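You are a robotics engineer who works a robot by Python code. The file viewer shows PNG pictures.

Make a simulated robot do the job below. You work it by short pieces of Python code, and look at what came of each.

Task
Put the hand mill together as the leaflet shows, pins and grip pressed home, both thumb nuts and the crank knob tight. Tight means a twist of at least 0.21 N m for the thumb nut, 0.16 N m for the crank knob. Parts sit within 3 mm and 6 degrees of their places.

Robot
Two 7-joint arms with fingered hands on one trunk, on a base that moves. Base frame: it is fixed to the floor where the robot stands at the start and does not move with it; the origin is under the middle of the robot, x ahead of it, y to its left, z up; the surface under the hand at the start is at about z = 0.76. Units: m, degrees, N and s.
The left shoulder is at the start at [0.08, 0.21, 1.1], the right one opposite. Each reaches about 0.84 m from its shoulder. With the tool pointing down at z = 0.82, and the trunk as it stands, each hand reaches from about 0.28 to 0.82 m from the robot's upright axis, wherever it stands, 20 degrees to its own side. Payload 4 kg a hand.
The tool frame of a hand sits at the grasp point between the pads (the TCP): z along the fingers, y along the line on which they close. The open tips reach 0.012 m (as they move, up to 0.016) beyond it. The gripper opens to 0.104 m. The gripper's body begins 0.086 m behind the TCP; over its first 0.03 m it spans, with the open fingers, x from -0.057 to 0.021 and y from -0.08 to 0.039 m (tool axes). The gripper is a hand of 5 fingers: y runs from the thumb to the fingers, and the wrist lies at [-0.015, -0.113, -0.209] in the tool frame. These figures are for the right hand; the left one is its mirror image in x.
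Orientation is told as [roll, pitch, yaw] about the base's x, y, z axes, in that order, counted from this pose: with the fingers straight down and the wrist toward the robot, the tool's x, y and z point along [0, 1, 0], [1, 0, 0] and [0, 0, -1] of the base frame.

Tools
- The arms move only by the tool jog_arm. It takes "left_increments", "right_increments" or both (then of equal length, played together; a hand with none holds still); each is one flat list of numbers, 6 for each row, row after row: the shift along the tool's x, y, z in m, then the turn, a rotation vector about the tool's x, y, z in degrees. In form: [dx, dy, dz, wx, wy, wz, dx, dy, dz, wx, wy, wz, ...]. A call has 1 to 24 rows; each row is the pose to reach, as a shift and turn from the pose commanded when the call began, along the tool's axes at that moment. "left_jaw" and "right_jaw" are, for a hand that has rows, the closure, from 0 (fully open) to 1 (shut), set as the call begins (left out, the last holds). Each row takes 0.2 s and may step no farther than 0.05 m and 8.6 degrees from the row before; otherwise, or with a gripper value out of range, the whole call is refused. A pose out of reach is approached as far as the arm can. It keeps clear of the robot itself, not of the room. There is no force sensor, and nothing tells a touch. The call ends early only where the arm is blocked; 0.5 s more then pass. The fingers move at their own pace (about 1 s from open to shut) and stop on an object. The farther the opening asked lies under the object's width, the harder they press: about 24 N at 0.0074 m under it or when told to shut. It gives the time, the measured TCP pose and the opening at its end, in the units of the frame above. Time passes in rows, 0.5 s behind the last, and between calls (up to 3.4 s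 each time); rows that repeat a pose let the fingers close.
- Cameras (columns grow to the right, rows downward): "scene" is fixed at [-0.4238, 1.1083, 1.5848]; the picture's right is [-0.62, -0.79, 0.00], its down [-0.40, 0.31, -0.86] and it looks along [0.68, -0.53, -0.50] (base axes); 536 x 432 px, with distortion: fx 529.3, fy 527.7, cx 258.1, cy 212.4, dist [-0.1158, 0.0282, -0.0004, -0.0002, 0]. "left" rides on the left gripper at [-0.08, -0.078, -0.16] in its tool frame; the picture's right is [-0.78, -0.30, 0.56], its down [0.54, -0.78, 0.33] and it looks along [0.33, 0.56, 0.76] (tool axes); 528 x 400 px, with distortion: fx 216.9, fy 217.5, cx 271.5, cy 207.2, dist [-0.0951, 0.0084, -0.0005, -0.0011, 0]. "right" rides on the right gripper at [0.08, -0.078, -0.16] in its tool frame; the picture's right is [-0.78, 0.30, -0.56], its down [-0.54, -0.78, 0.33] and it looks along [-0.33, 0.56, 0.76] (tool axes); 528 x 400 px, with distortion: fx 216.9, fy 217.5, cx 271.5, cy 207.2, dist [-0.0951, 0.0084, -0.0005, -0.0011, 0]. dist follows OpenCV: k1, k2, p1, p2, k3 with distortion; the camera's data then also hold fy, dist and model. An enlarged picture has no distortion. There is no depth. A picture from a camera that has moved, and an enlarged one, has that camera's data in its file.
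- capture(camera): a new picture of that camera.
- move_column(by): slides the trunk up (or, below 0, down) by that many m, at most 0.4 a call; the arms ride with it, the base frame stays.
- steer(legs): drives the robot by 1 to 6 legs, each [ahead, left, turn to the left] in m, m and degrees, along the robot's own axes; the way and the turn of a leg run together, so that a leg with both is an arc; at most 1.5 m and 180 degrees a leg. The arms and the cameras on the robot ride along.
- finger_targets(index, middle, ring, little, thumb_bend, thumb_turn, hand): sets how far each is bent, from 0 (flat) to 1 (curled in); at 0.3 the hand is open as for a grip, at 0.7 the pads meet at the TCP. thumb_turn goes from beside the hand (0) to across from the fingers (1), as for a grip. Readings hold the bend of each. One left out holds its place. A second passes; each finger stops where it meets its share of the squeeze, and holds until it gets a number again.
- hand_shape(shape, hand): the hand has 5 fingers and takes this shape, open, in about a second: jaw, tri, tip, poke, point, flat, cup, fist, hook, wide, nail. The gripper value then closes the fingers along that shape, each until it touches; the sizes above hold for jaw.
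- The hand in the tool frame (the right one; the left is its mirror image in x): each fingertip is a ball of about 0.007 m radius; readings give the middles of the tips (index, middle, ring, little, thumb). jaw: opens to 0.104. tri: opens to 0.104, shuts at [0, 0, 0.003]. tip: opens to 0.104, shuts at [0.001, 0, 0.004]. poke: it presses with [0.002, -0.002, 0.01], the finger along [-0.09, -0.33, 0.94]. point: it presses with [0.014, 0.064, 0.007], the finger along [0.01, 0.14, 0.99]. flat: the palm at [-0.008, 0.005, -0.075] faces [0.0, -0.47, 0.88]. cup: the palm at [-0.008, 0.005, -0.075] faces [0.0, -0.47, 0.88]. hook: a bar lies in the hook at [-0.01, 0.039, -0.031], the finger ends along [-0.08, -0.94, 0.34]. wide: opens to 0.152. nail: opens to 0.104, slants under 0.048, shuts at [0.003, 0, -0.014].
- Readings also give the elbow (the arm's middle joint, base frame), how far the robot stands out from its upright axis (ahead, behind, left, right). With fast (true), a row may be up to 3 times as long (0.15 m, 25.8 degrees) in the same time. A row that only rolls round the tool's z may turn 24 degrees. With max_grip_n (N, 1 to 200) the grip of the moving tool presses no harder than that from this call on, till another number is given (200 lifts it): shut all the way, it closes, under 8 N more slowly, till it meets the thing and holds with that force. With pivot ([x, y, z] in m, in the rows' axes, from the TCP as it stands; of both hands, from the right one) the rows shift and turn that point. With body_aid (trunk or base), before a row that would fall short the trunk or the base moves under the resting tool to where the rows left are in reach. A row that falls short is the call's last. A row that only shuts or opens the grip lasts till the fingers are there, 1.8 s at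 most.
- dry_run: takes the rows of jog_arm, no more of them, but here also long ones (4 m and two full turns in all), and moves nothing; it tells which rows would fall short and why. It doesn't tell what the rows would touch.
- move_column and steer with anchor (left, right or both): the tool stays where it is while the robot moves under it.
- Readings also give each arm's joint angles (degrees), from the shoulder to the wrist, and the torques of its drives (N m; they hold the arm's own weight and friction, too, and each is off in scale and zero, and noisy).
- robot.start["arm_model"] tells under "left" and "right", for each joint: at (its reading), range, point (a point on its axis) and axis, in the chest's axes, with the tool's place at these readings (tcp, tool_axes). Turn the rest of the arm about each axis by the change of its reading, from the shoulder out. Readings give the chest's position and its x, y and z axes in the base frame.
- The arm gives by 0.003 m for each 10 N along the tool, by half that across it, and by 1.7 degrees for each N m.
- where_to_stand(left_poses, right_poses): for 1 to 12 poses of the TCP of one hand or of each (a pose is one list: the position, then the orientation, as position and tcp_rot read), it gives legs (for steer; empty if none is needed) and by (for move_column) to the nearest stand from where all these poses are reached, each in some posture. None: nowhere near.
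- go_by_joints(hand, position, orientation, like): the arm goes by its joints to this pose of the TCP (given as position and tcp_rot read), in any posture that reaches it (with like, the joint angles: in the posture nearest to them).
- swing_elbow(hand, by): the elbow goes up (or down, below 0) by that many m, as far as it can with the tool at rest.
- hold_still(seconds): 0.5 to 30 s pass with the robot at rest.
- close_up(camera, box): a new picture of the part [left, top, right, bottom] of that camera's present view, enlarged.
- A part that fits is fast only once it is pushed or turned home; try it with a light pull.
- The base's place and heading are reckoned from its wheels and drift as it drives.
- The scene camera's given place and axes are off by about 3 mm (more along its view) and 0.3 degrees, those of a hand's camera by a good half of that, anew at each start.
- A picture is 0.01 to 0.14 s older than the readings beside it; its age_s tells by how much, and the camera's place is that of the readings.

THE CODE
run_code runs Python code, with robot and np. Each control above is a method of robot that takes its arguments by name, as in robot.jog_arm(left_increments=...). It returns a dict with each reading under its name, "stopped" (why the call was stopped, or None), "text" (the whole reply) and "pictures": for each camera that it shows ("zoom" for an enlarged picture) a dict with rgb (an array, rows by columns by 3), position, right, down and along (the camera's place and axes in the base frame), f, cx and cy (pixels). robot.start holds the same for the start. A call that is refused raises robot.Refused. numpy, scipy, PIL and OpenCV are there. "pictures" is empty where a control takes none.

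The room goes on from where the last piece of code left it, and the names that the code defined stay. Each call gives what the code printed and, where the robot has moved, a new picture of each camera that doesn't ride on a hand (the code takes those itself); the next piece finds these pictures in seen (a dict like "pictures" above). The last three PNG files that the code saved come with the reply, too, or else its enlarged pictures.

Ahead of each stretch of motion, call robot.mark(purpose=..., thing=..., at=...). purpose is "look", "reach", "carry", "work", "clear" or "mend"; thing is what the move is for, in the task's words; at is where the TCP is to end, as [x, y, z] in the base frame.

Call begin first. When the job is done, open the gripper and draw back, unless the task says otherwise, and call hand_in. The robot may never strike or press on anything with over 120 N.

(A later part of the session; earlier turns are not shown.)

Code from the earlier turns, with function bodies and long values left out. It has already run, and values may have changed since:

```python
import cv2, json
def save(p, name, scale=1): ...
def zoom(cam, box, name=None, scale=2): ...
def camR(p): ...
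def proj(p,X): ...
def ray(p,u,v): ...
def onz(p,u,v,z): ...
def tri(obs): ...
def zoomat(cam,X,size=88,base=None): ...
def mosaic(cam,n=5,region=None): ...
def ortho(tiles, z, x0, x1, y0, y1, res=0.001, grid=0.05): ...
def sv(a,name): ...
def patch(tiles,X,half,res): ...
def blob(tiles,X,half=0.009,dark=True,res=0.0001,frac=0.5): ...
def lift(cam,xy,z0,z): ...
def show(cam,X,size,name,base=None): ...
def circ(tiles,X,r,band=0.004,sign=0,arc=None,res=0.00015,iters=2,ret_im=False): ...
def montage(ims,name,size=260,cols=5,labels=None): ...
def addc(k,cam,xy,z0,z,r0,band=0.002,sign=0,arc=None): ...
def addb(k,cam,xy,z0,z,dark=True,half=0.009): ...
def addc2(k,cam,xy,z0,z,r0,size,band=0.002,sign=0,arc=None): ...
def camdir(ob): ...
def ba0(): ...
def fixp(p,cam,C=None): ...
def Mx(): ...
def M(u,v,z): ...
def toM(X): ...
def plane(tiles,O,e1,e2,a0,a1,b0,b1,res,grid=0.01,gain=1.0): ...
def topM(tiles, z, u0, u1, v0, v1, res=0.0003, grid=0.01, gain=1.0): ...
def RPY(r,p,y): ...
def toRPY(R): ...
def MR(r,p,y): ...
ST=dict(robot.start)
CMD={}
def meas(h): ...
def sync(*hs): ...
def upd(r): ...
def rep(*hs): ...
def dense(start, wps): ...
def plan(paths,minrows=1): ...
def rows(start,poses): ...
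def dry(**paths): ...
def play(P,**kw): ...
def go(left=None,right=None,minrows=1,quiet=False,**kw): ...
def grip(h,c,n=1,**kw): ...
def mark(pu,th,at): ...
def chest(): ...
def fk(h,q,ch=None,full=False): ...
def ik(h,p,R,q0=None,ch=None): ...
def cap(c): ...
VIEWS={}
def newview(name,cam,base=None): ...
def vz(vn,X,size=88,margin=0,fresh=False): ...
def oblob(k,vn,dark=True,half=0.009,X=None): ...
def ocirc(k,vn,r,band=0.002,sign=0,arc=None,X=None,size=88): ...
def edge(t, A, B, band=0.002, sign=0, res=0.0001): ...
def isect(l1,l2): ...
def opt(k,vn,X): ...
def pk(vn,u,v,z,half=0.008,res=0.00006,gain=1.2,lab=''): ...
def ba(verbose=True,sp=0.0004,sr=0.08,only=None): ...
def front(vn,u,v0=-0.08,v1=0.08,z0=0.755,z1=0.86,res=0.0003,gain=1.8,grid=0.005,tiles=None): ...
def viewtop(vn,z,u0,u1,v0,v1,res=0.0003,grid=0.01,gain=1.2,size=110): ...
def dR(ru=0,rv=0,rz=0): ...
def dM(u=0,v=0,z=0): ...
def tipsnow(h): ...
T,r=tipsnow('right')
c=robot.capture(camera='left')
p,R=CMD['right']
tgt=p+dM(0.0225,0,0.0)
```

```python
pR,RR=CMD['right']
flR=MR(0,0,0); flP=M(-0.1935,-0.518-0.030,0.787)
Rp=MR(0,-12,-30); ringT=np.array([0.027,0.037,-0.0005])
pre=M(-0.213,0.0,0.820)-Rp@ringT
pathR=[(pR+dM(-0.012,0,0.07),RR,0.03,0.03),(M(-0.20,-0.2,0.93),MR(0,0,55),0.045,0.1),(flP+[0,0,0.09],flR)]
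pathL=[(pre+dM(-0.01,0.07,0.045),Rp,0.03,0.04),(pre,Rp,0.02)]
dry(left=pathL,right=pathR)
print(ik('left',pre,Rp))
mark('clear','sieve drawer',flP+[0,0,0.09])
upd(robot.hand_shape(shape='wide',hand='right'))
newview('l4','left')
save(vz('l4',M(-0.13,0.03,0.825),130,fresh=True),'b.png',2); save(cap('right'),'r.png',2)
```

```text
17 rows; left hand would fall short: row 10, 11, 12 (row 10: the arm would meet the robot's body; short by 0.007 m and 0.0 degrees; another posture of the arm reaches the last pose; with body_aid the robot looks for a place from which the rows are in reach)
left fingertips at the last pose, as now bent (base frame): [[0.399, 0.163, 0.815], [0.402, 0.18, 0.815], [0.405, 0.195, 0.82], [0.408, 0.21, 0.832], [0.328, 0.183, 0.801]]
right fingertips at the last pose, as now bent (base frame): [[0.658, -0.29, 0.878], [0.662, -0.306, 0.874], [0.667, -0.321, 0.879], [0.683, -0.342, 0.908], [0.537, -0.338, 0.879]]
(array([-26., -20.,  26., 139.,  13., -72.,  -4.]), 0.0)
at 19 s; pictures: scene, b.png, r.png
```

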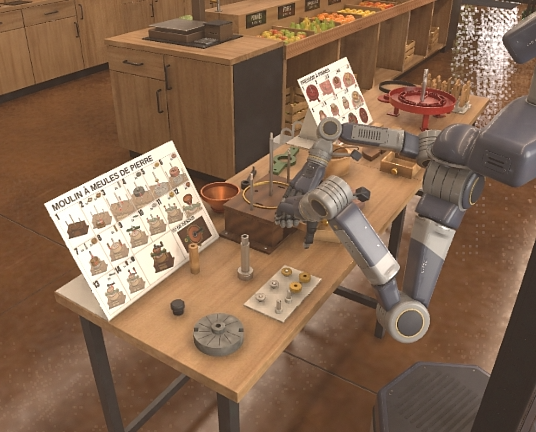

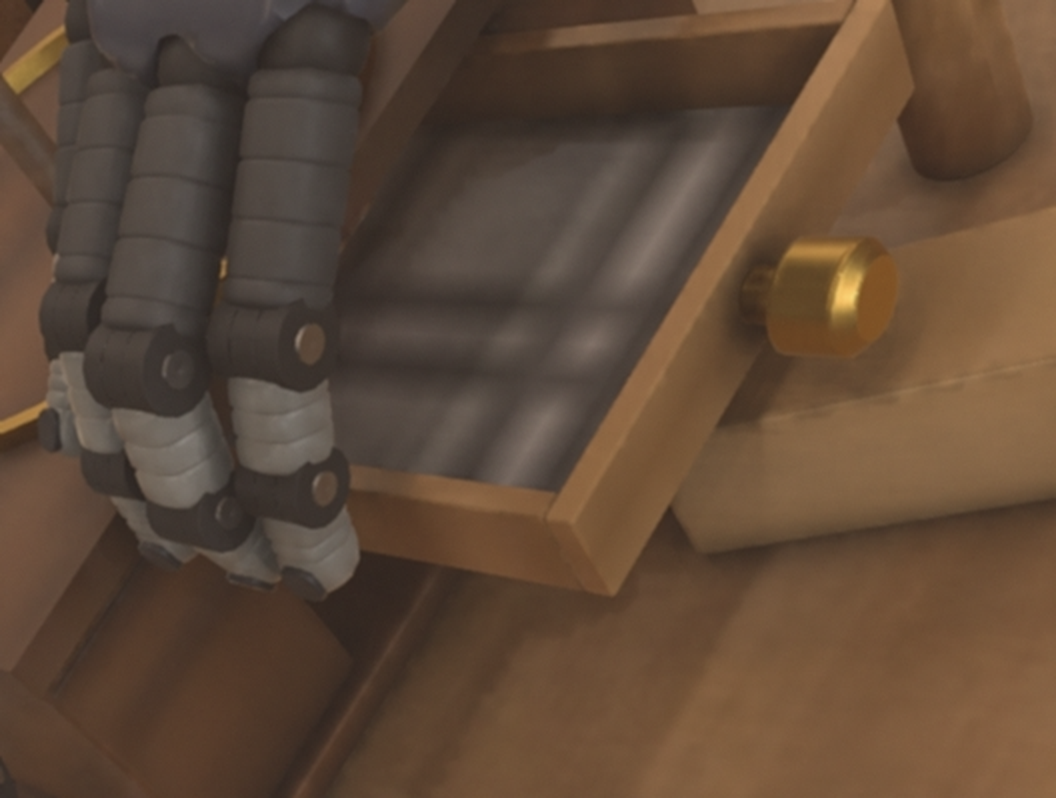

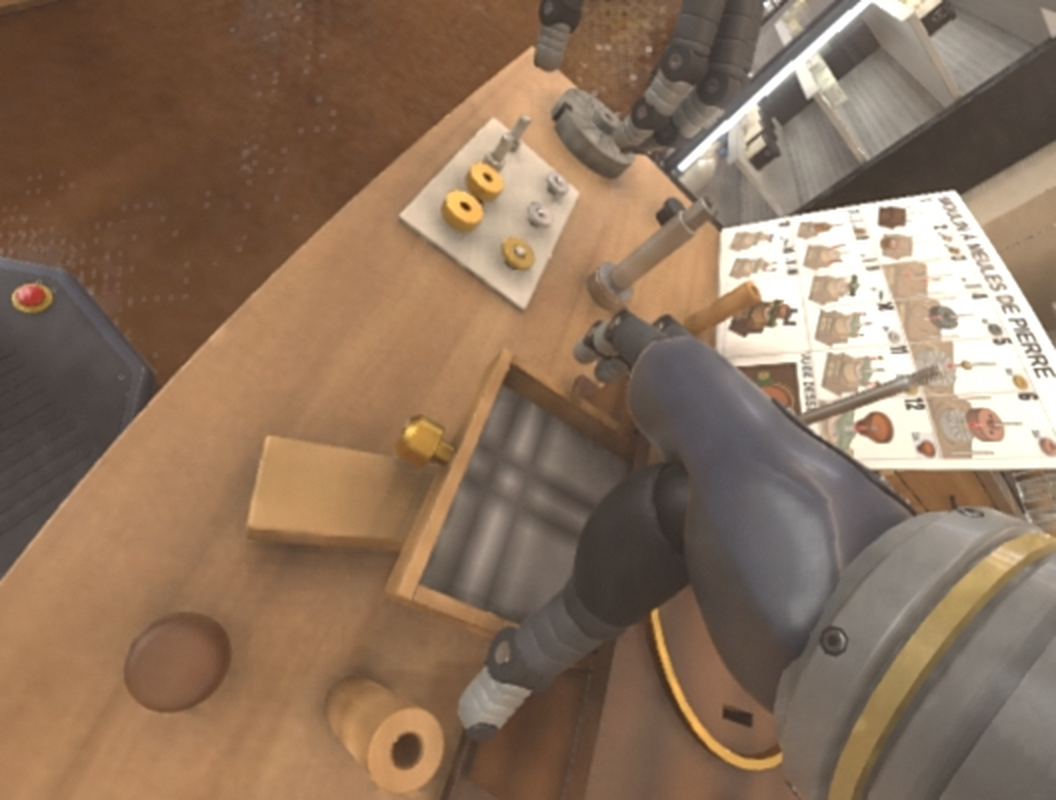

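```python
newview('r4','right')
sv(np.hstack([viewtop(vn,0.834,-0.20,-0.10,-0.075,0.075,0.00028,size=150) for vn in ('l4','r4')]),'a.png')
for yaw,pit in ((-40,-8),(-45,-8),(-45,0),(-55,-5)):
    Rp=MR(0,pit,yaw); pre=M(-0.208,0.0,0.822)-Rp@ringT
    pathL=[(pre+dM(-0.005,0.07,0.045),Rp,0.03,0.04),(pre,Rp,0.02),(pre+dM(0.10,0,0.006),Rp,0.02)]
    P=plan({'left':pathL}); r=robot.dry_run(left_increments=rows(CMD['left'],P['left'])); print(yaw,pit,r['text'].split('\n')[0][:200])
```

```text
-40 -8 every row is in reach
-45 -8 every row is in reach
-45 0 every row is in reach
-55 -5 every row is in reach
at 19 s; pictures: scene, a.png
```

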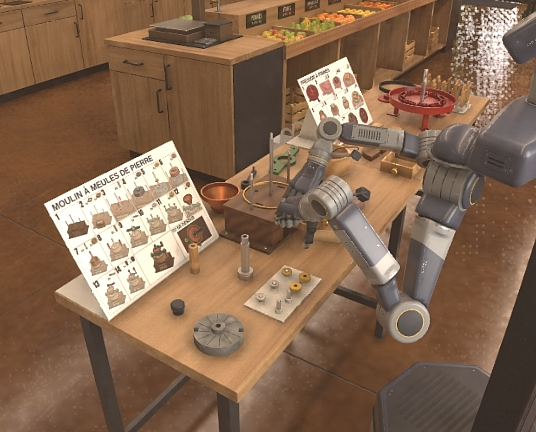

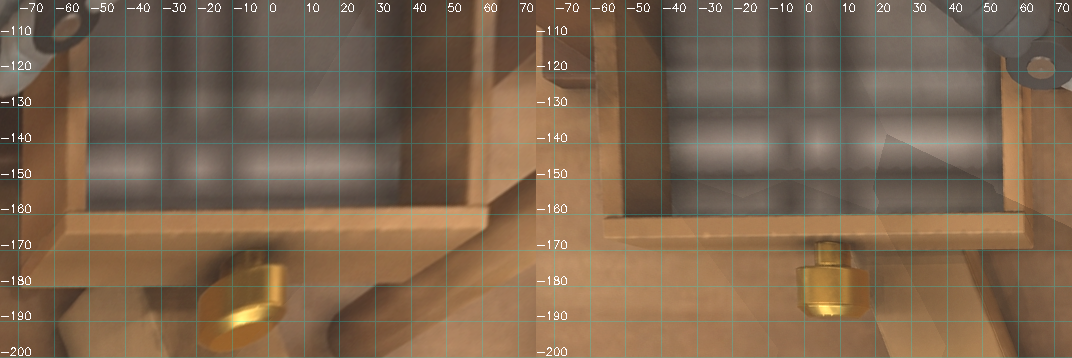

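```python
Rp=MR(0,-8,-40); litT=np.array([0.0417,0.0406,-0.0119])
def pushP(u,z): return M(u,-0.001,z)-Rp@litT
pre=pushP(-0.212,0.823)
pathL=[(pre+dM(-0.005,0.07,0.05),Rp,0.03,0.04),(pre,Rp,0.02)]
mark('reach','flour drawer',flP+[0,0,0.09])
go(left=pathL,right=pathR,right_jaw=0.10)
print(toM(tipsnow('left')[0]))
newview('l5','left'); newview('r5','right')
save(vz('l5',M(-0.19,0.0,0.823),110,fresh=True),'b.png',2); save(VIEWS['r5']['base'],'r.png',2)
```

```text
left M [-0.2696 -0.0082  0.805 ] rpyM [  0.1  -8.1 -40.1] errM mm [-1.3 -0.1 -0.6] deg [ 0.  -0.1 -0. ] w 0.0604 jaw [0.47, 0.47, 0.47, 0.46, 0.47, 1.0]
    q [75.3, -25.9, -52.9, 137.7, 13.7, -91.2, -48.2] tau [0.95, -1.14, -1.96, 5.49, 0.87, 0.23, -0.3]
right M [-0.1933 -0.5486  0.8767] rpyM [0.  0.  0.1] errM mm [ 0.2 -0.6 -0.3] deg [0.  0.  0.2] w 0.1368 wide [0.2, 0.21, 0.19, 0.09, 0.0, 1.0]
    q [43.3, 55.9, -37.9, 77.4, 47.0, -85.4, -15.4] tau [-1.74, 10.62, 5.05, 5.51, 0.48, 0.58, -0.08]
t 23.1 stopped None chest [0.0019, -0.0014, 1.0997]
[[-0.2441 -0.037   0.807 ]
 [-0.2333 -0.0238  0.807 ]
 [-0.2228 -0.0116  0.811 ]
 [-0.2126 -0.0002  0.823 ]
 [-0.2969  0.0157  0.797 ]]
at 23 s; pictures: scene, b.png, r.png
```

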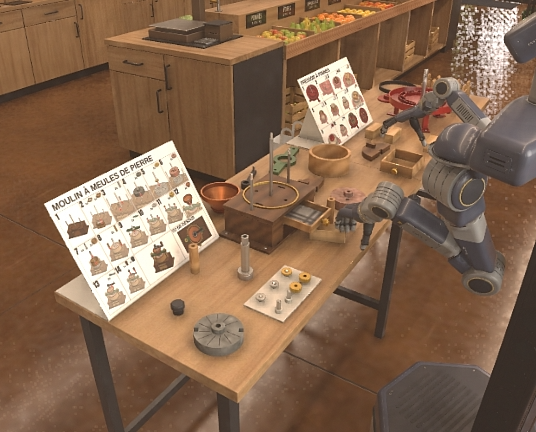

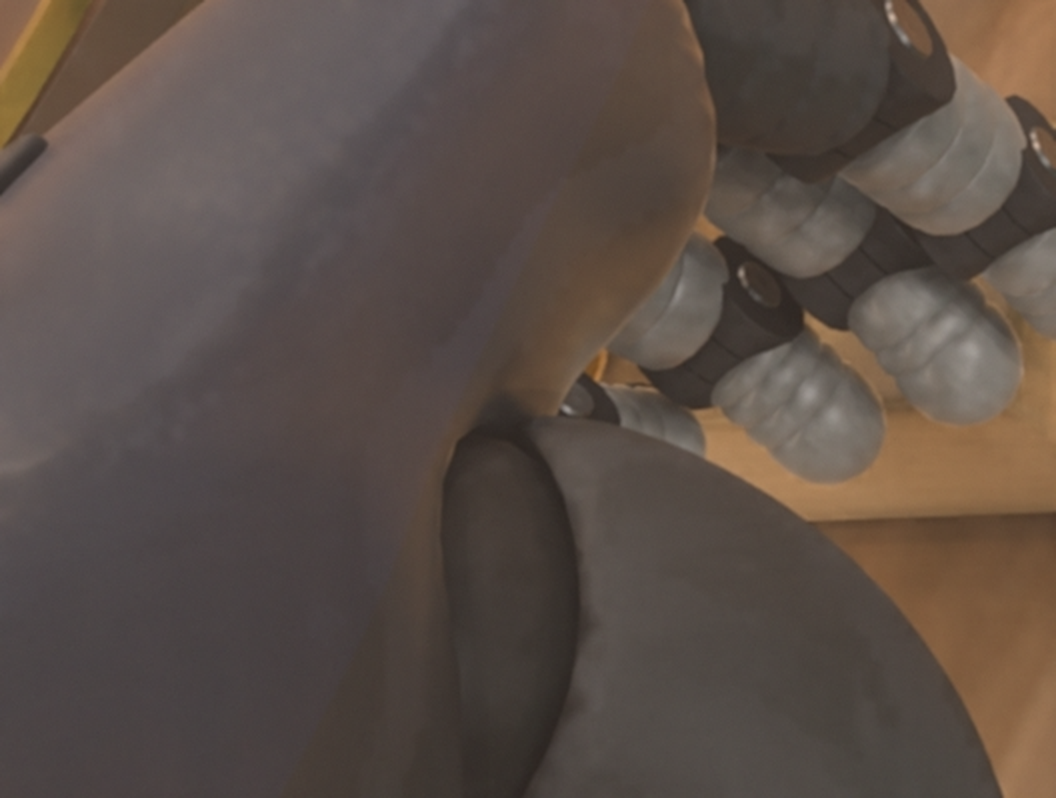

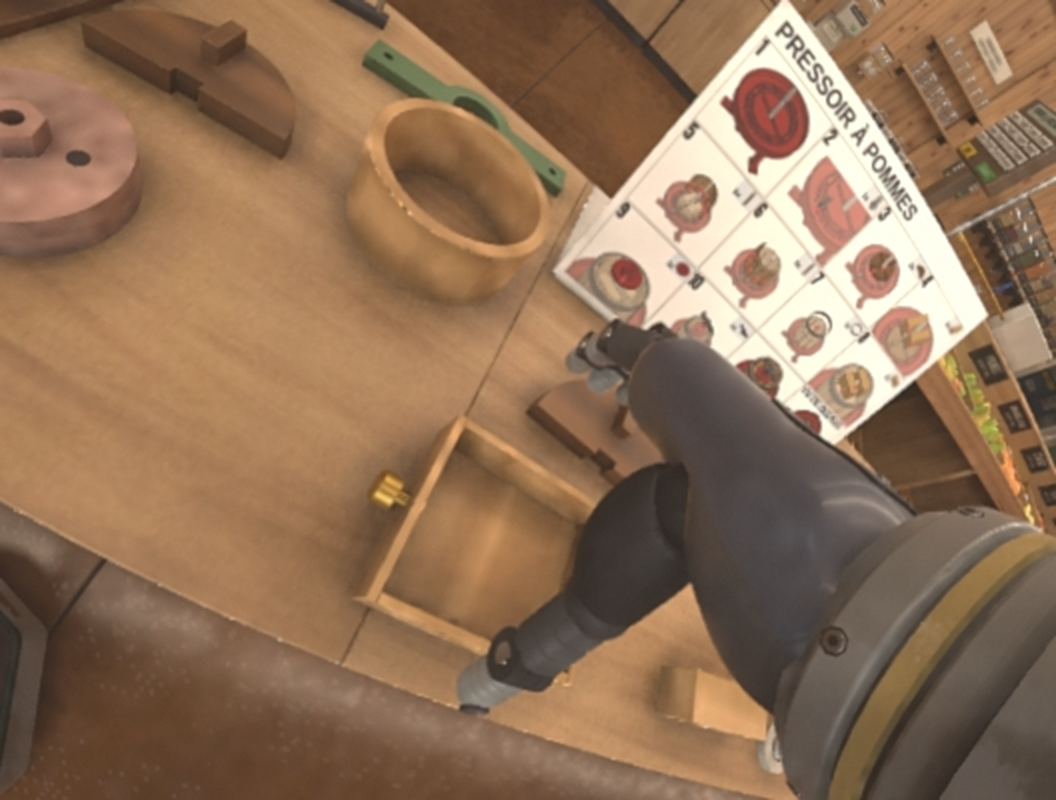

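```python
def sview(X,size=60,name='a.png'):
    t=vz('s',X,size,fresh=True); VIEWS['s']['tiles'].pop()
    if name: save(t,name,2)
    return t
t=sview(M(-0.18,0,0.825),80)
```

```text
at 23 s; pictures: a.png
```

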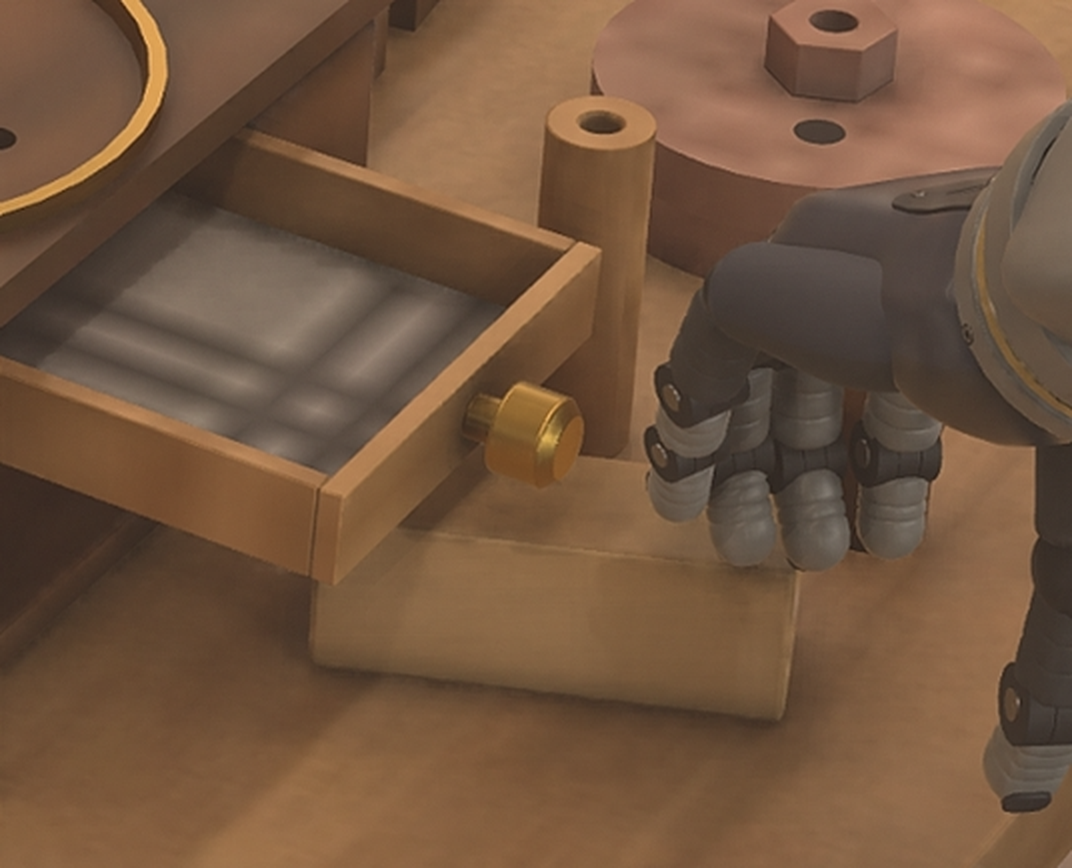

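```python
tgt=pushP(-0.119,0.8275)
mark('work','sieve drawer',tgt)
go(left=[(pushP(-0.197,0.823),Rp,0.012,0.003),(pushP(-0.174,0.8275),Rp,0.010,0.004),(tgt,Rp,0.018)])
print(ST['left_fingertips'])
t=sview(M(-0.10,0,0.825),70)
```

```text
left M [-0.1771 -0.0079  0.8104] rpyM [ -0.1  -8.  -40. ] errM mm [-1.8  0.2  0.3] deg [-0.1  0.1  0. ] w 0.0604 jaw [0.47, 0.47, 0.47, 0.47, 0.47, 1.0]
    q [76.0, 18.4, -70.8, 121.2, 31.9, -81.5, -11.9] tau [0.86, 4.81, 1.13, 5.4, 0.38, 0.73, -0.26]
t 25.0 stopped None chest [0.0023, -0.0009, 1.0999]
[[-0.0054, 0.037, 0.0037], [0.0112, 0.0372, 0.0043], [0.0268, 0.0369, -0.0005], [0.0431, 0.0403, -0.0132], [0.0, -0.0377, 0.0031]]
at 25 s; pictures: scene, a.png
```

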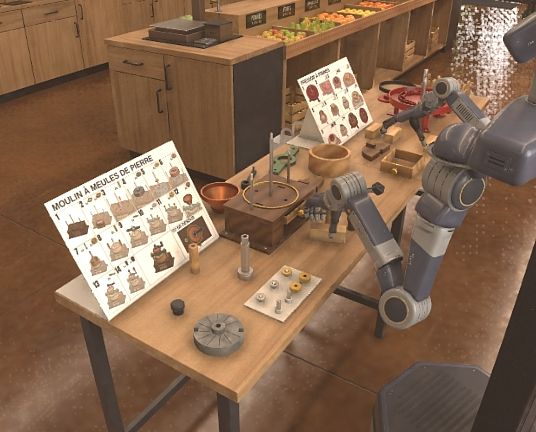

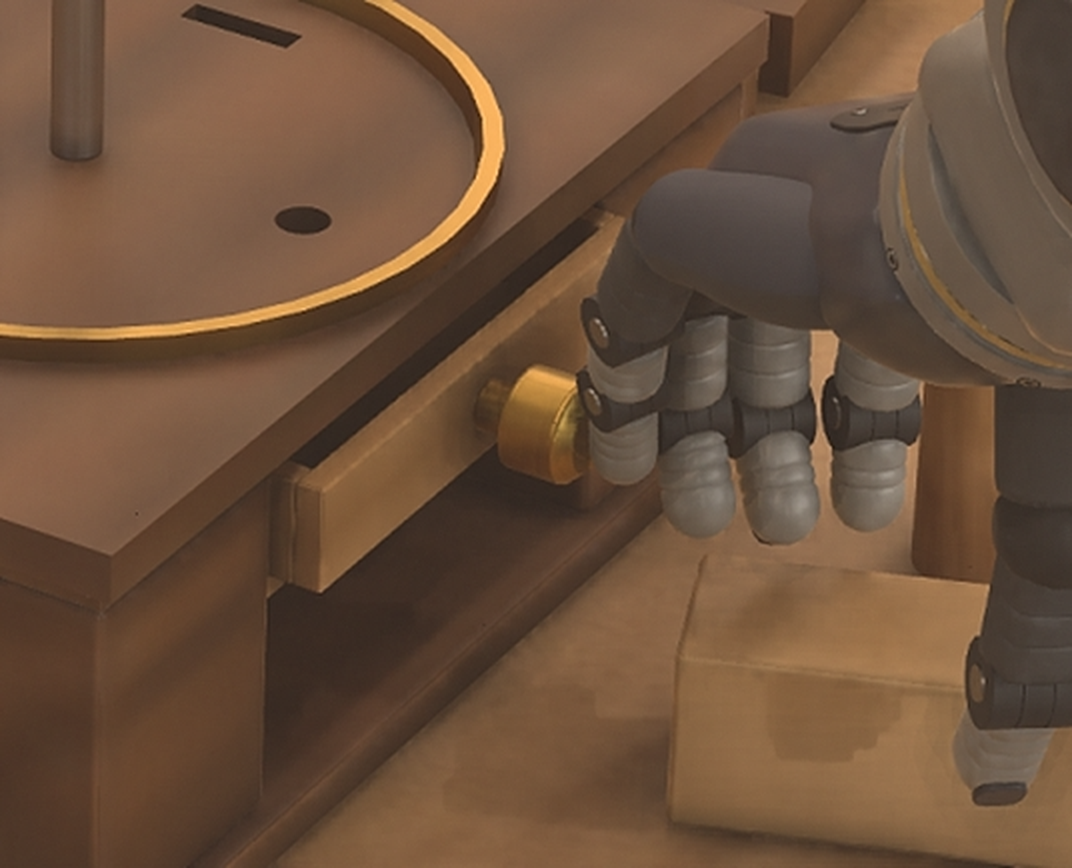

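```python
def side(t,v,u0,u1,z0,z1,res=0.0001,grid=0.005,gain=1.5): return plane(t,M(0,v,0),-Mx()[:,0],[0,0,1],-u1,-u0,z0,z1,res,grid,gain)
a=side(t,0.0585,-0.11,-0.07,0.805,0.86)
p,R=CMD['left']; tgt=p+dM(0.0115,0,0)
mark('work','sieve drawer',tgt)
go(left=[(tgt,R,0.006)])
print(ST['left_fingertips'])
t=sview(M(-0.10,0,0.825),70)
sv(np.hstack([a,side(t,0.0585,-0.11,-0.07,0.805,0.86)]),'b.png')
```

```text
left M [-0.1625 -0.0083  0.8108] rpyM [  0.   -8.1 -40. ] errM mm [ 1.3 -0.2  0.7] deg [-0.1 -0.1 -0. ] w 0.0604 jaw [0.47, 0.47, 0.47, 0.47, 0.47, 1.0]
    q [73.1, 21.5, -68.7, 118.9, 33.5, -80.1, -10.6] tau [1.2, 4.85, 0.58, 5.56, 0.29, 0.76, -0.31]
t 25.8 stopped None chest [0.0027, -0.0004, 1.0987]
[[-0.0054, 0.037, 0.0037], [0.0112, 0.0372, 0.0043], [0.0268, 0.0369, -0.0005], [0.0429, 0.0403, -0.0123], [0.0, -0.0377, 0.0031]]
at 26 s; pictures: scene, a.png, b.png
```

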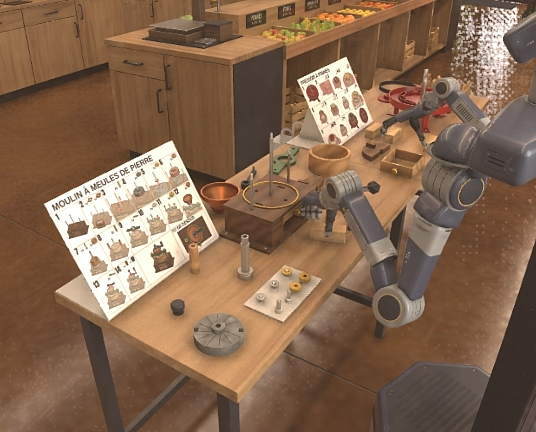

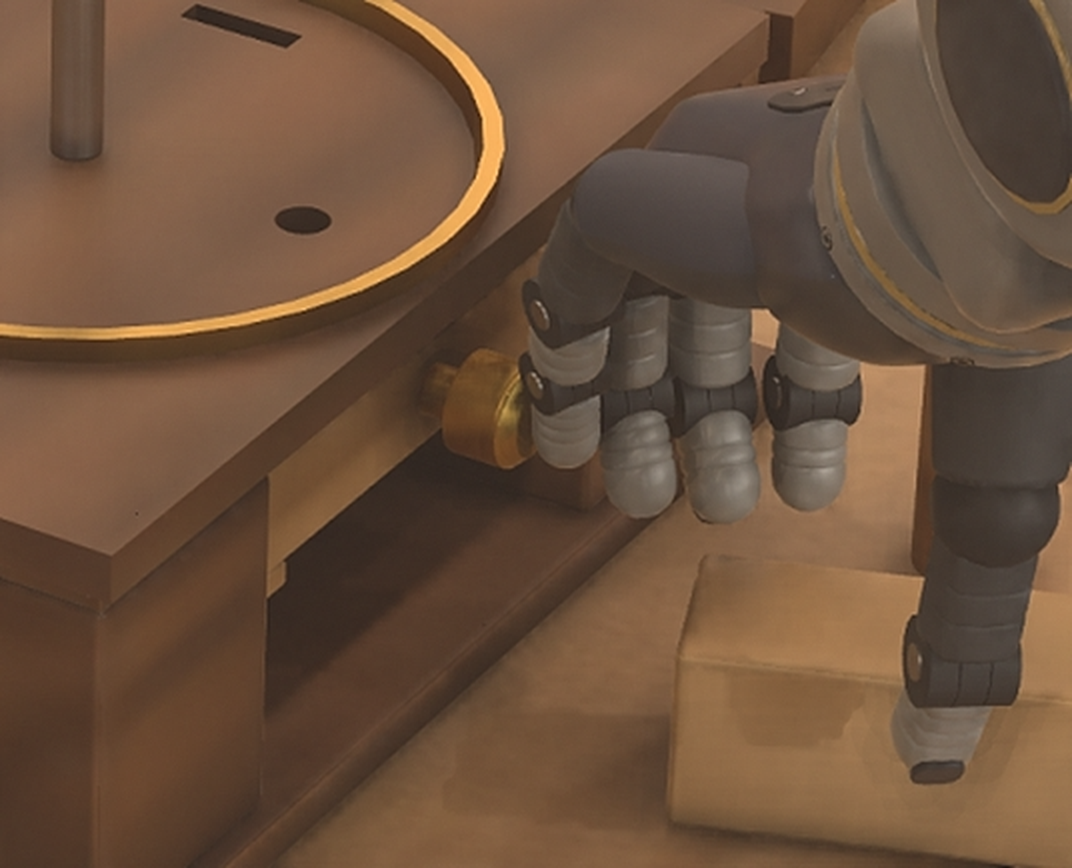

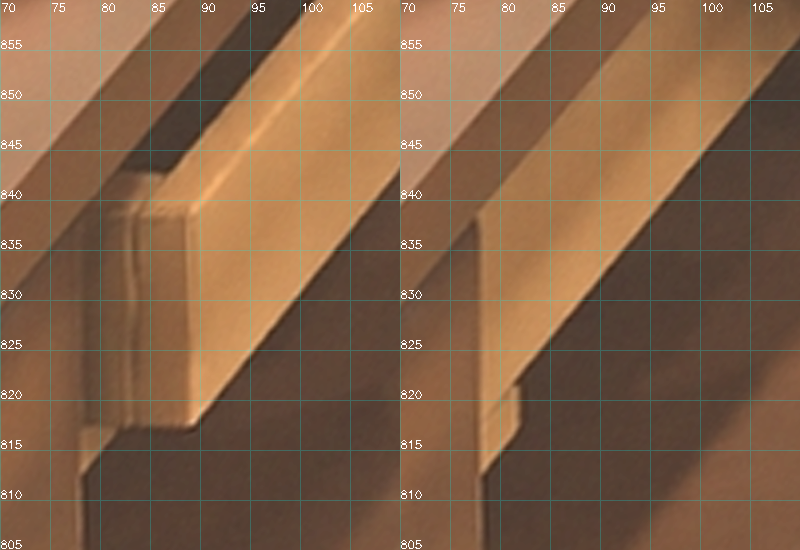

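```python
zl=zoom('scene',[165,208,221,253],'a.png')
zl2=zoom('scene',[140,235,186,276],'b.png')
```

```text
at 26 s; pictures: a.png, b.png
```

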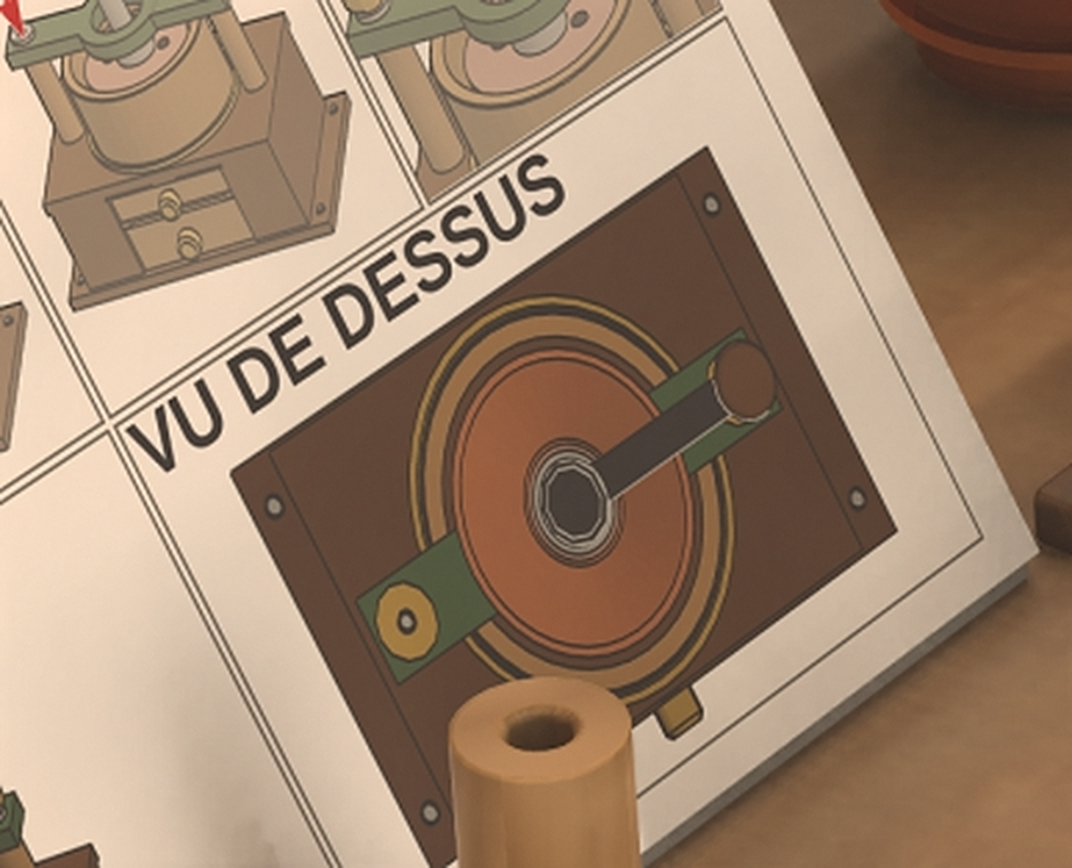

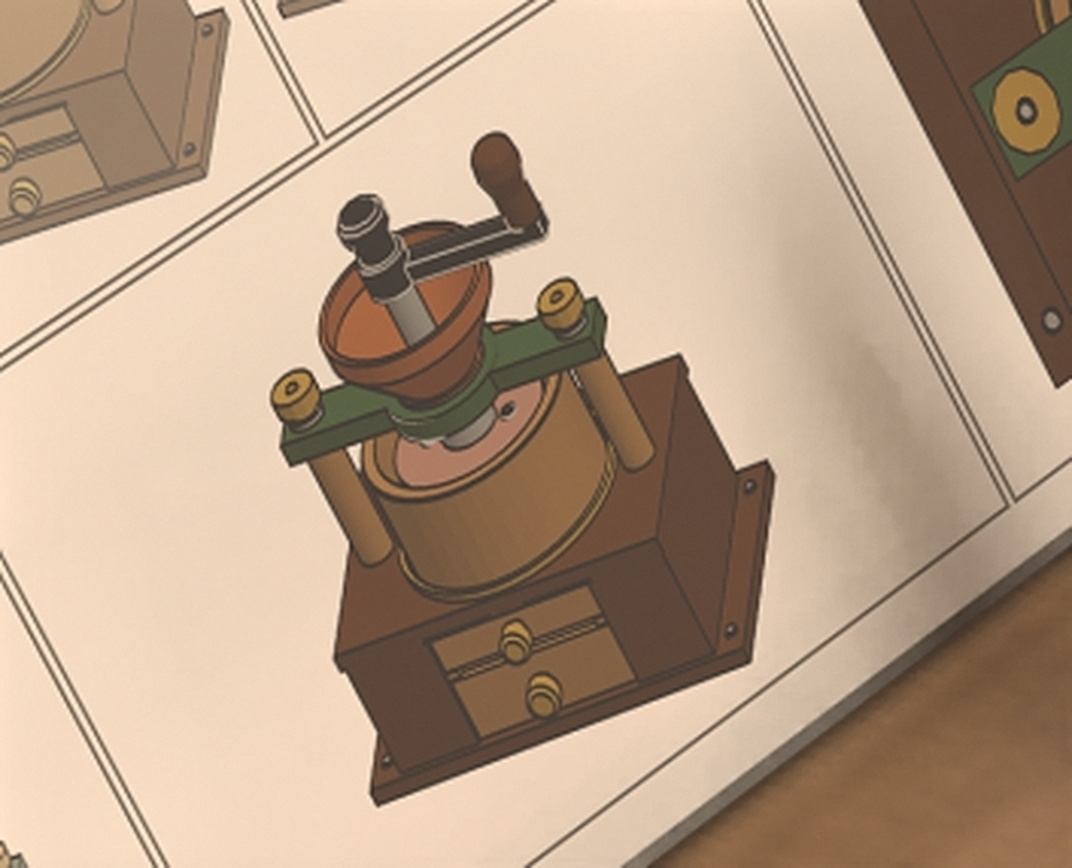

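```python
src=np.array([(274,506),(712,204),(857,498),(430,812)],np.float32)/2-0.25
# screws in mill frame
for nm,vn,u,v in (('FL','l1',-0.065,0.13),):
    pass
dst=np.array([(-130,-65.5),(130,-65.5),(130,65.5),(-130,65.5)],np.float32)*3.2+np.array([500,380],np.float32)
Hh=cv2.getPerspectiveTransform(src,dst); w=cv2.warpPerspective(zl['rgb'].astype(np.uint8),Hh,(1000,760),flags=cv2.INTER_CUBIC)
ov=w.copy()
for k in range(-150,151,10):
    cv2.line(ov,(int(500+k*3.2),0),(int(500+k*3.2),760),(0,255,255),1); cv2.line(ov,(0,int(380+k*3.2)),(1000,int(380+k*3.2)),(0,255,255),1)
w=cv2.addWeighted(w,0.8,ov,0.2,0)
for k in range(-150,151,10): cv2.putText(w,str(k),(int(500+k*3.2),10),0,0.35,(0,0,255),1); cv2.putText(w,str(-k),(0,int(380+k*3.2)),0,0.35,(0,0,255),1)
sv(w,'a.png')
sv(np.hstack([topM(VIEWS[vn]['tiles'],0.7715,-0.095,0.095,0.10,0.15,0.00025,gain=1.5) for vn in ('l0','s')]+[topM(VIEWS['r0']['tiles'],0.7715,-0.095,0.095,-0.15,-0.10,0.00025,gain=1.5)]),'b.png')
```

```text
at 26 s; pictures: a.png, b.png
```

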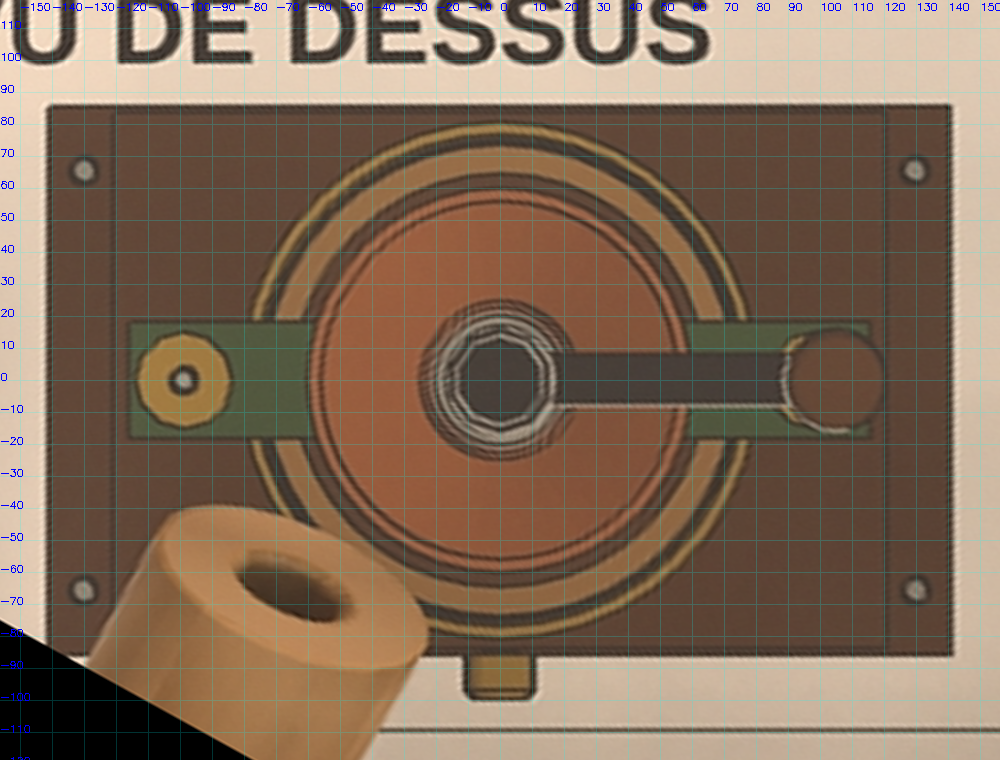

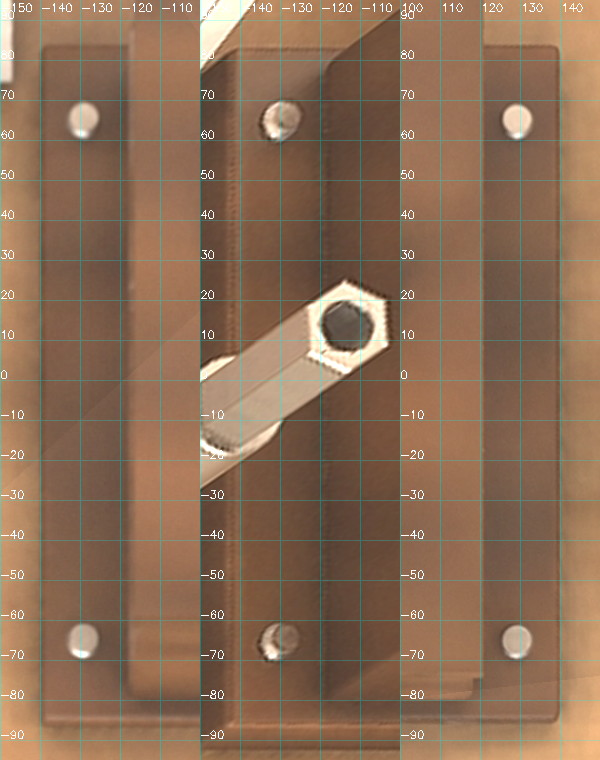

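```python
ims=[];labs=[]
oblob('runR','r5'); oblob('brL','r5'); oblob('brR','r5'); ocirc('tun','r5',0.064,sign=1,size=130)
oblob('holeB','l5') if False else None
montage(ims,'b.png',200,6,labs)
z=0.7987
sv(np.hstack([viewtop('r5',z,-0.265,-0.12,-0.67,-0.49,0.00035,size=150),topM(sview(M(-0.19,-0.58,0.79),70,None),z,-0.265,-0.12,-0.67,-0.49,0.00035)]),'a.png')
```

```text
at 26 s; pictures: b.png, a.png
```

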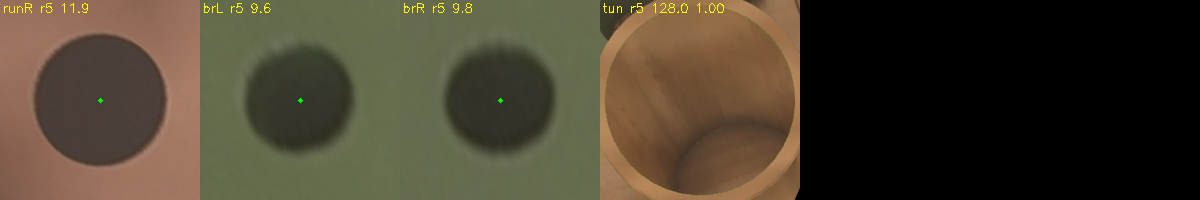

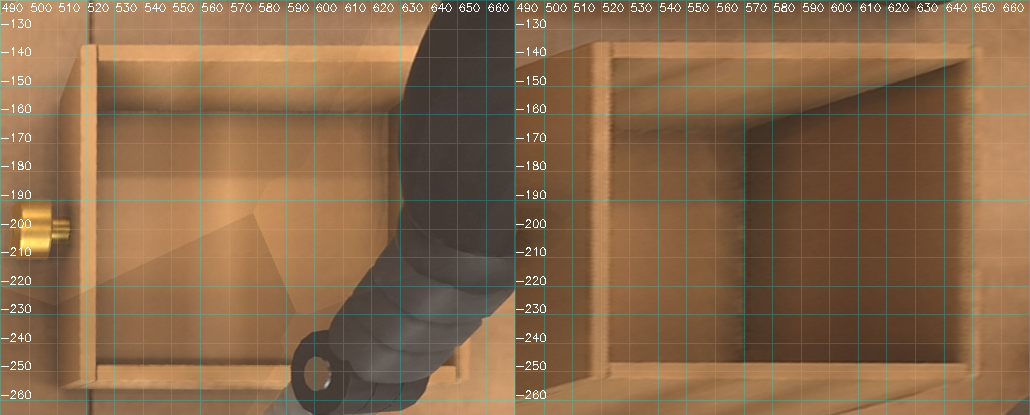

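```python
ba(verbose=False)
blkR=MR(0,0,20.3-90); blkC=M(-0.1785,-0.0225,0.781); blkP=blkC-blkR[:,0]*0.008
flR=MR(0,0,-0.3); flP=M(-0.1939,-0.518-0.019,0.7865)
pathL=[(blkP+dM(0,0.002,0.036),blkR,0.03,0.01),(blkP,blkR,0.02)]
pathR=[(flP+[0,0,0.03],flR,0.03,0.01),(flP,flR,0.02)]
dry(left=pathL,right=pathR)
mark('reach','stray block in the way of the flour drawer',blkP)
go(left=pathL,right=pathR)
r=upd(robot.jog_arm(left_increments=[0.0]*6,right_increments=[0.0]*6,left_jaw=0.74,right_jaw=0.30,max_grip_n=16)); rep(); print(ST['left_fingertips'],ST['right_fingertips'])
newview('r6','right')
z=0.7987
sv(viewtop('r6',z,-0.265,-0.12,-0.67,-0.47,0.00035,size=150),'b.png')
t=sview(M(-0.18,-0.02,0.79),70)
```

```text
9 rows; every row is in reach
left fingertips at the last pose, as now bent (base frame): [[0.456, 0.148, 0.777], [0.47, 0.159, 0.777], [0.483, 0.168, 0.781], [0.496, 0.177, 0.793], [0.414, 0.21, 0.778]]
right fingertips at the last pose, as now bent (base frame): [[0.664, -0.276, 0.795], [0.67, -0.293, 0.793], [0.676, -0.307, 0.798], [0.678, -0.325, 0.818], [0.523, -0.33, 0.794]]
left M [-0.1869 -0.0253  0.7794] rpyM [  0.2   0.  -69.6] errM mm [-0.9 -0.  -1.6] deg [ 0.1 -0.2  0. ] w 0.0604 jaw [0.47, 0.47, 0.47, 0.47, 0.47, 1.0]
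    q [66.3, 32.7, -68.9, 107.6, 54.4, -84.6, -31.5] tau [0.66, 7.18, 2.06, 5.13, 0.62, 0.43, -0.3]
right M [-0.1927 -0.5372  0.788 ] rpyM [-0.   0.1 -0.2] errM mm [ 1.2 -0.2  1.5] deg [0.  0.1 0. ] w 0.1368 wide [0.2, 0.21, 0.19, 0.09, 0.0, 1.0]
    q [44.0, 44.8, -40.7, 76.1, 41.6, -75.4, -19.3] tau [-1.47, 9.97, 5.1, 5.81, 0.66, 0.59, -0.17]
t 28.7 stopped None chest [0.0027, -0.0003, 1.0992]
left M [-0.1871 -0.0253  0.7792] rpyM [  0.2  -0.1 -69.6] errM mm [-1.1  0.  -1.8] deg [-0.  -0.2  0.1] w 0.0321 jaw [0.57, 0.58, 0.59, 0.62, 0.56, 1.0]
    q [66.3, 32.7, -68.9, 107.5, 54.4, -84.6, -31.5] tau [0.98, 6.85, 2.71, 5.34, 0.65, 0.44, -0.26]
right M [-0.1945 -0.5379  0.7881] rpyM [-0.   0.3 -0.2] errM mm [-0.6 -0.9  1.6] deg [0.  0.3 0. ] w 0.1148 wide [0.27, 0.28, 0.27, 0.34, 0.18, 0.97]
    q [43.9, 45.1, -40.6, 76.0, 41.7, -75.7, -19.3] tau [-2.43, 8.49, 3.83, 5.2, 0.56, 0.48, -0.04]
t 30.2 stopped None chest [0.0022, 0.0003, 1.1011]
[[-0.005, 0.0232, 0.0043], [0.0108, 0.0223, 0.0038], [0.0278, 0.0212, 0.001], [0.043, 0.0202, -0.012], [-0.0012, -0.0251, 0.0027]] [[0.0061, 0.0646, -0.001], [-0.0108, 0.0643, 0.0011], [-0.0281, 0.0635, -0.0025], [-0.0424, 0.0523, -0.0164], [0.0003, -0.0651, -0.0008]]
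at 30 s; pictures: scene, b.png, a.png
```

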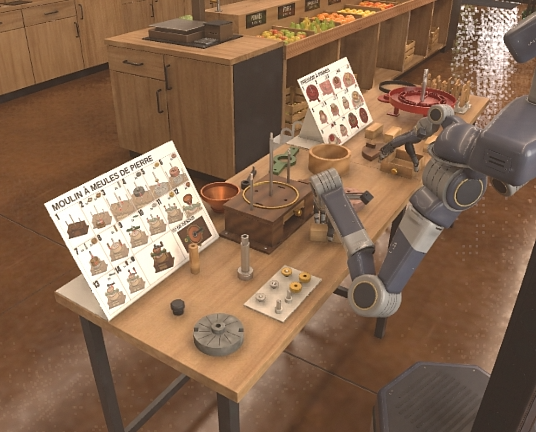

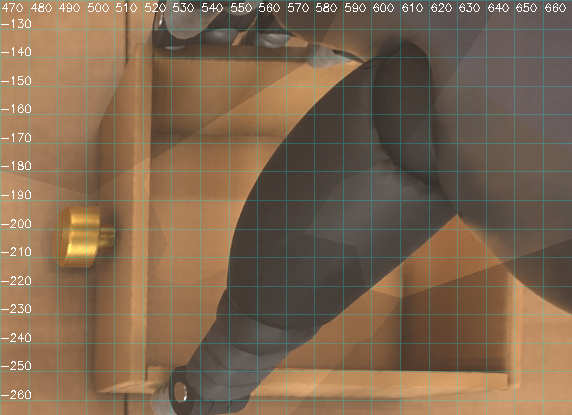

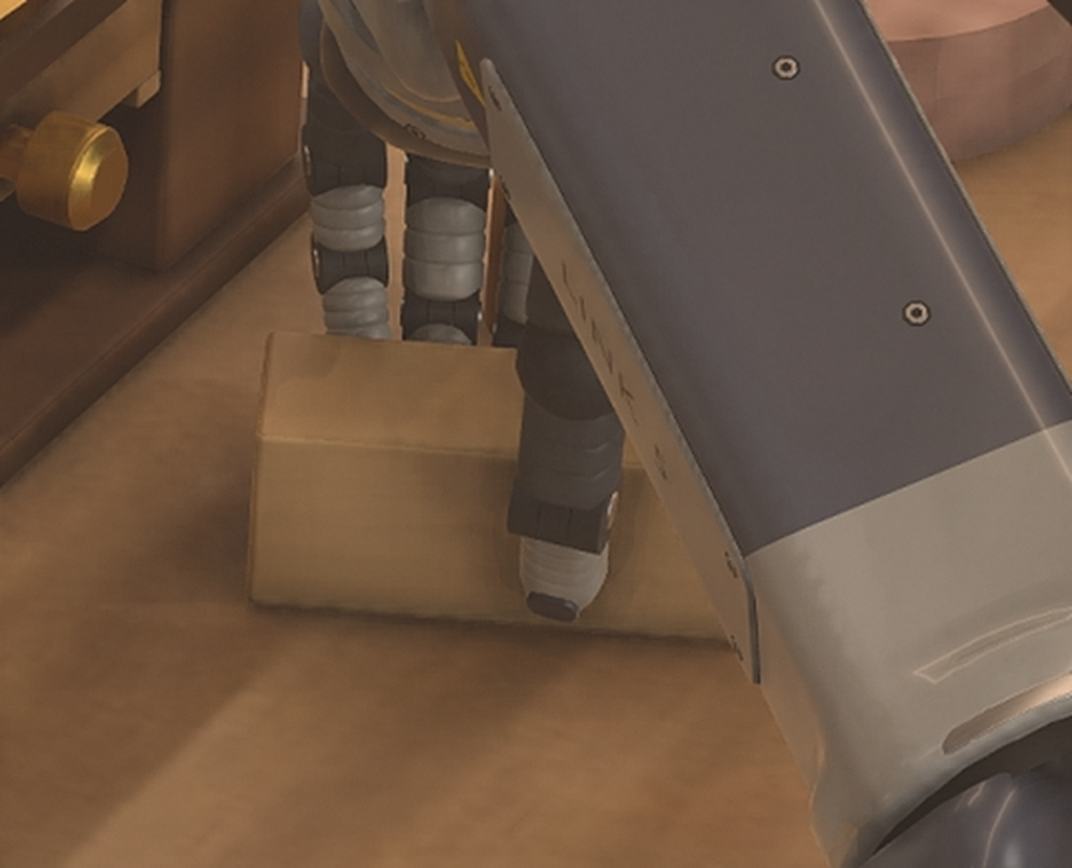

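```python
pL,RL=CMD['left']; pR,RR=CMD['right']; blkHome=(pL.copy(),RL.copy())
Rm=MR(0,0,90); tgt=M(-0.226,0,0.8005)
pathL=[(pL+[0,0,0.07],RL,0.03,0.04),(M(-0.20,0.19,0.885),MR(0,-12,-38))]
pathR=[(pR+[0,0,0.10],RR,0.04,0.04),(M(-0.225,-0.22,0.89),MR(0,0,80),0.045,0.06),(M(-0.226,0,0.885),Rm,0.045,0.03),(tgt,Rm,0.025)]
dry(left=pathL,right=pathR)
P=plan({'left':pathL,'right':pathR}); N=len(P['right'])
PL=plan({'left':pathL})['left']; P['left']=PL+[PL[-1]]*(N-len(PL))
mark('carry','flour drawer',tgt)
play(P); rep()
newview('l7','left'); newview('r7','right')
ims=[];labs=[]
for k in ('holeA','holeB','nut1','nut2'): oblob(k,'l7')
oblob('slL','l7',half=0.016); ocirc('w2','l7',0.012)
oblob('nut1','r7');oblob('nut2','r7'); ocirc('wB','r7',0.014); ocirc('w1','r7',0.012)
montage(ims,'b.png',200,6,labs)
z=0.811
sv(np.hstack([viewtop(vn,z,-0.275,-0.095,-0.075,0.075,0.00028,size=150) for vn in ('l7','r7')]),'a.png')
save(VIEWS['r7']['base'],'r.png',2)
```

```text
23 rows; every row is in reach
left fingertips at the last pose, as now bent (base frame): [[0.375, 0.367, 0.886], [0.381, 0.382, 0.886], [0.385, 0.399, 0.89], [0.385, 0.415, 0.901], [0.332, 0.387, 0.877]]
right fingertips at the last pose, as now bent (base frame): [[0.365, 0.252, 0.801], [0.381, 0.256, 0.798], [0.396, 0.261, 0.802], [0.414, 0.256, 0.817], [0.412, 0.13, 0.801]]
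left M [-0.2013  0.1888  0.8851] rpyM [  0. -12. -38.] errM mm [-1.3 -1.2  0.1] deg [ 0.  -0.   0.1] w 0.0303 jaw [0.58, 0.58, 0.59, 0.62, 0.56, 1.0]
    q [98.1, 30.8, -44.7, 119.2, 69.3, -99.6, -32.8] tau [1.27, 6.8, 1.61, 4.34, 0.66, 0.62, -0.25]
right M [-0.2258  0.0001  0.8013] rpyM [-0.1  0.1 89.7] errM mm [0.2 0.1 0.8] deg [-0.1 -0.1 -0.3] w 0.1143 wide [0.28, 0.28, 0.28, 0.33, 0.17, 0.97]
    q [-12.7, 56.3, -53.3, 67.7, 69.4, -78.0, -45.4] tau [-1.91, 10.75, 6.54, 5.52, 1.0, 0.49, -0.13]
t 36.0 stopped None chest [0.002, 0.0019, 1.0991]
at 36 s; pictures: scene, b.png, a.png, r.png
```

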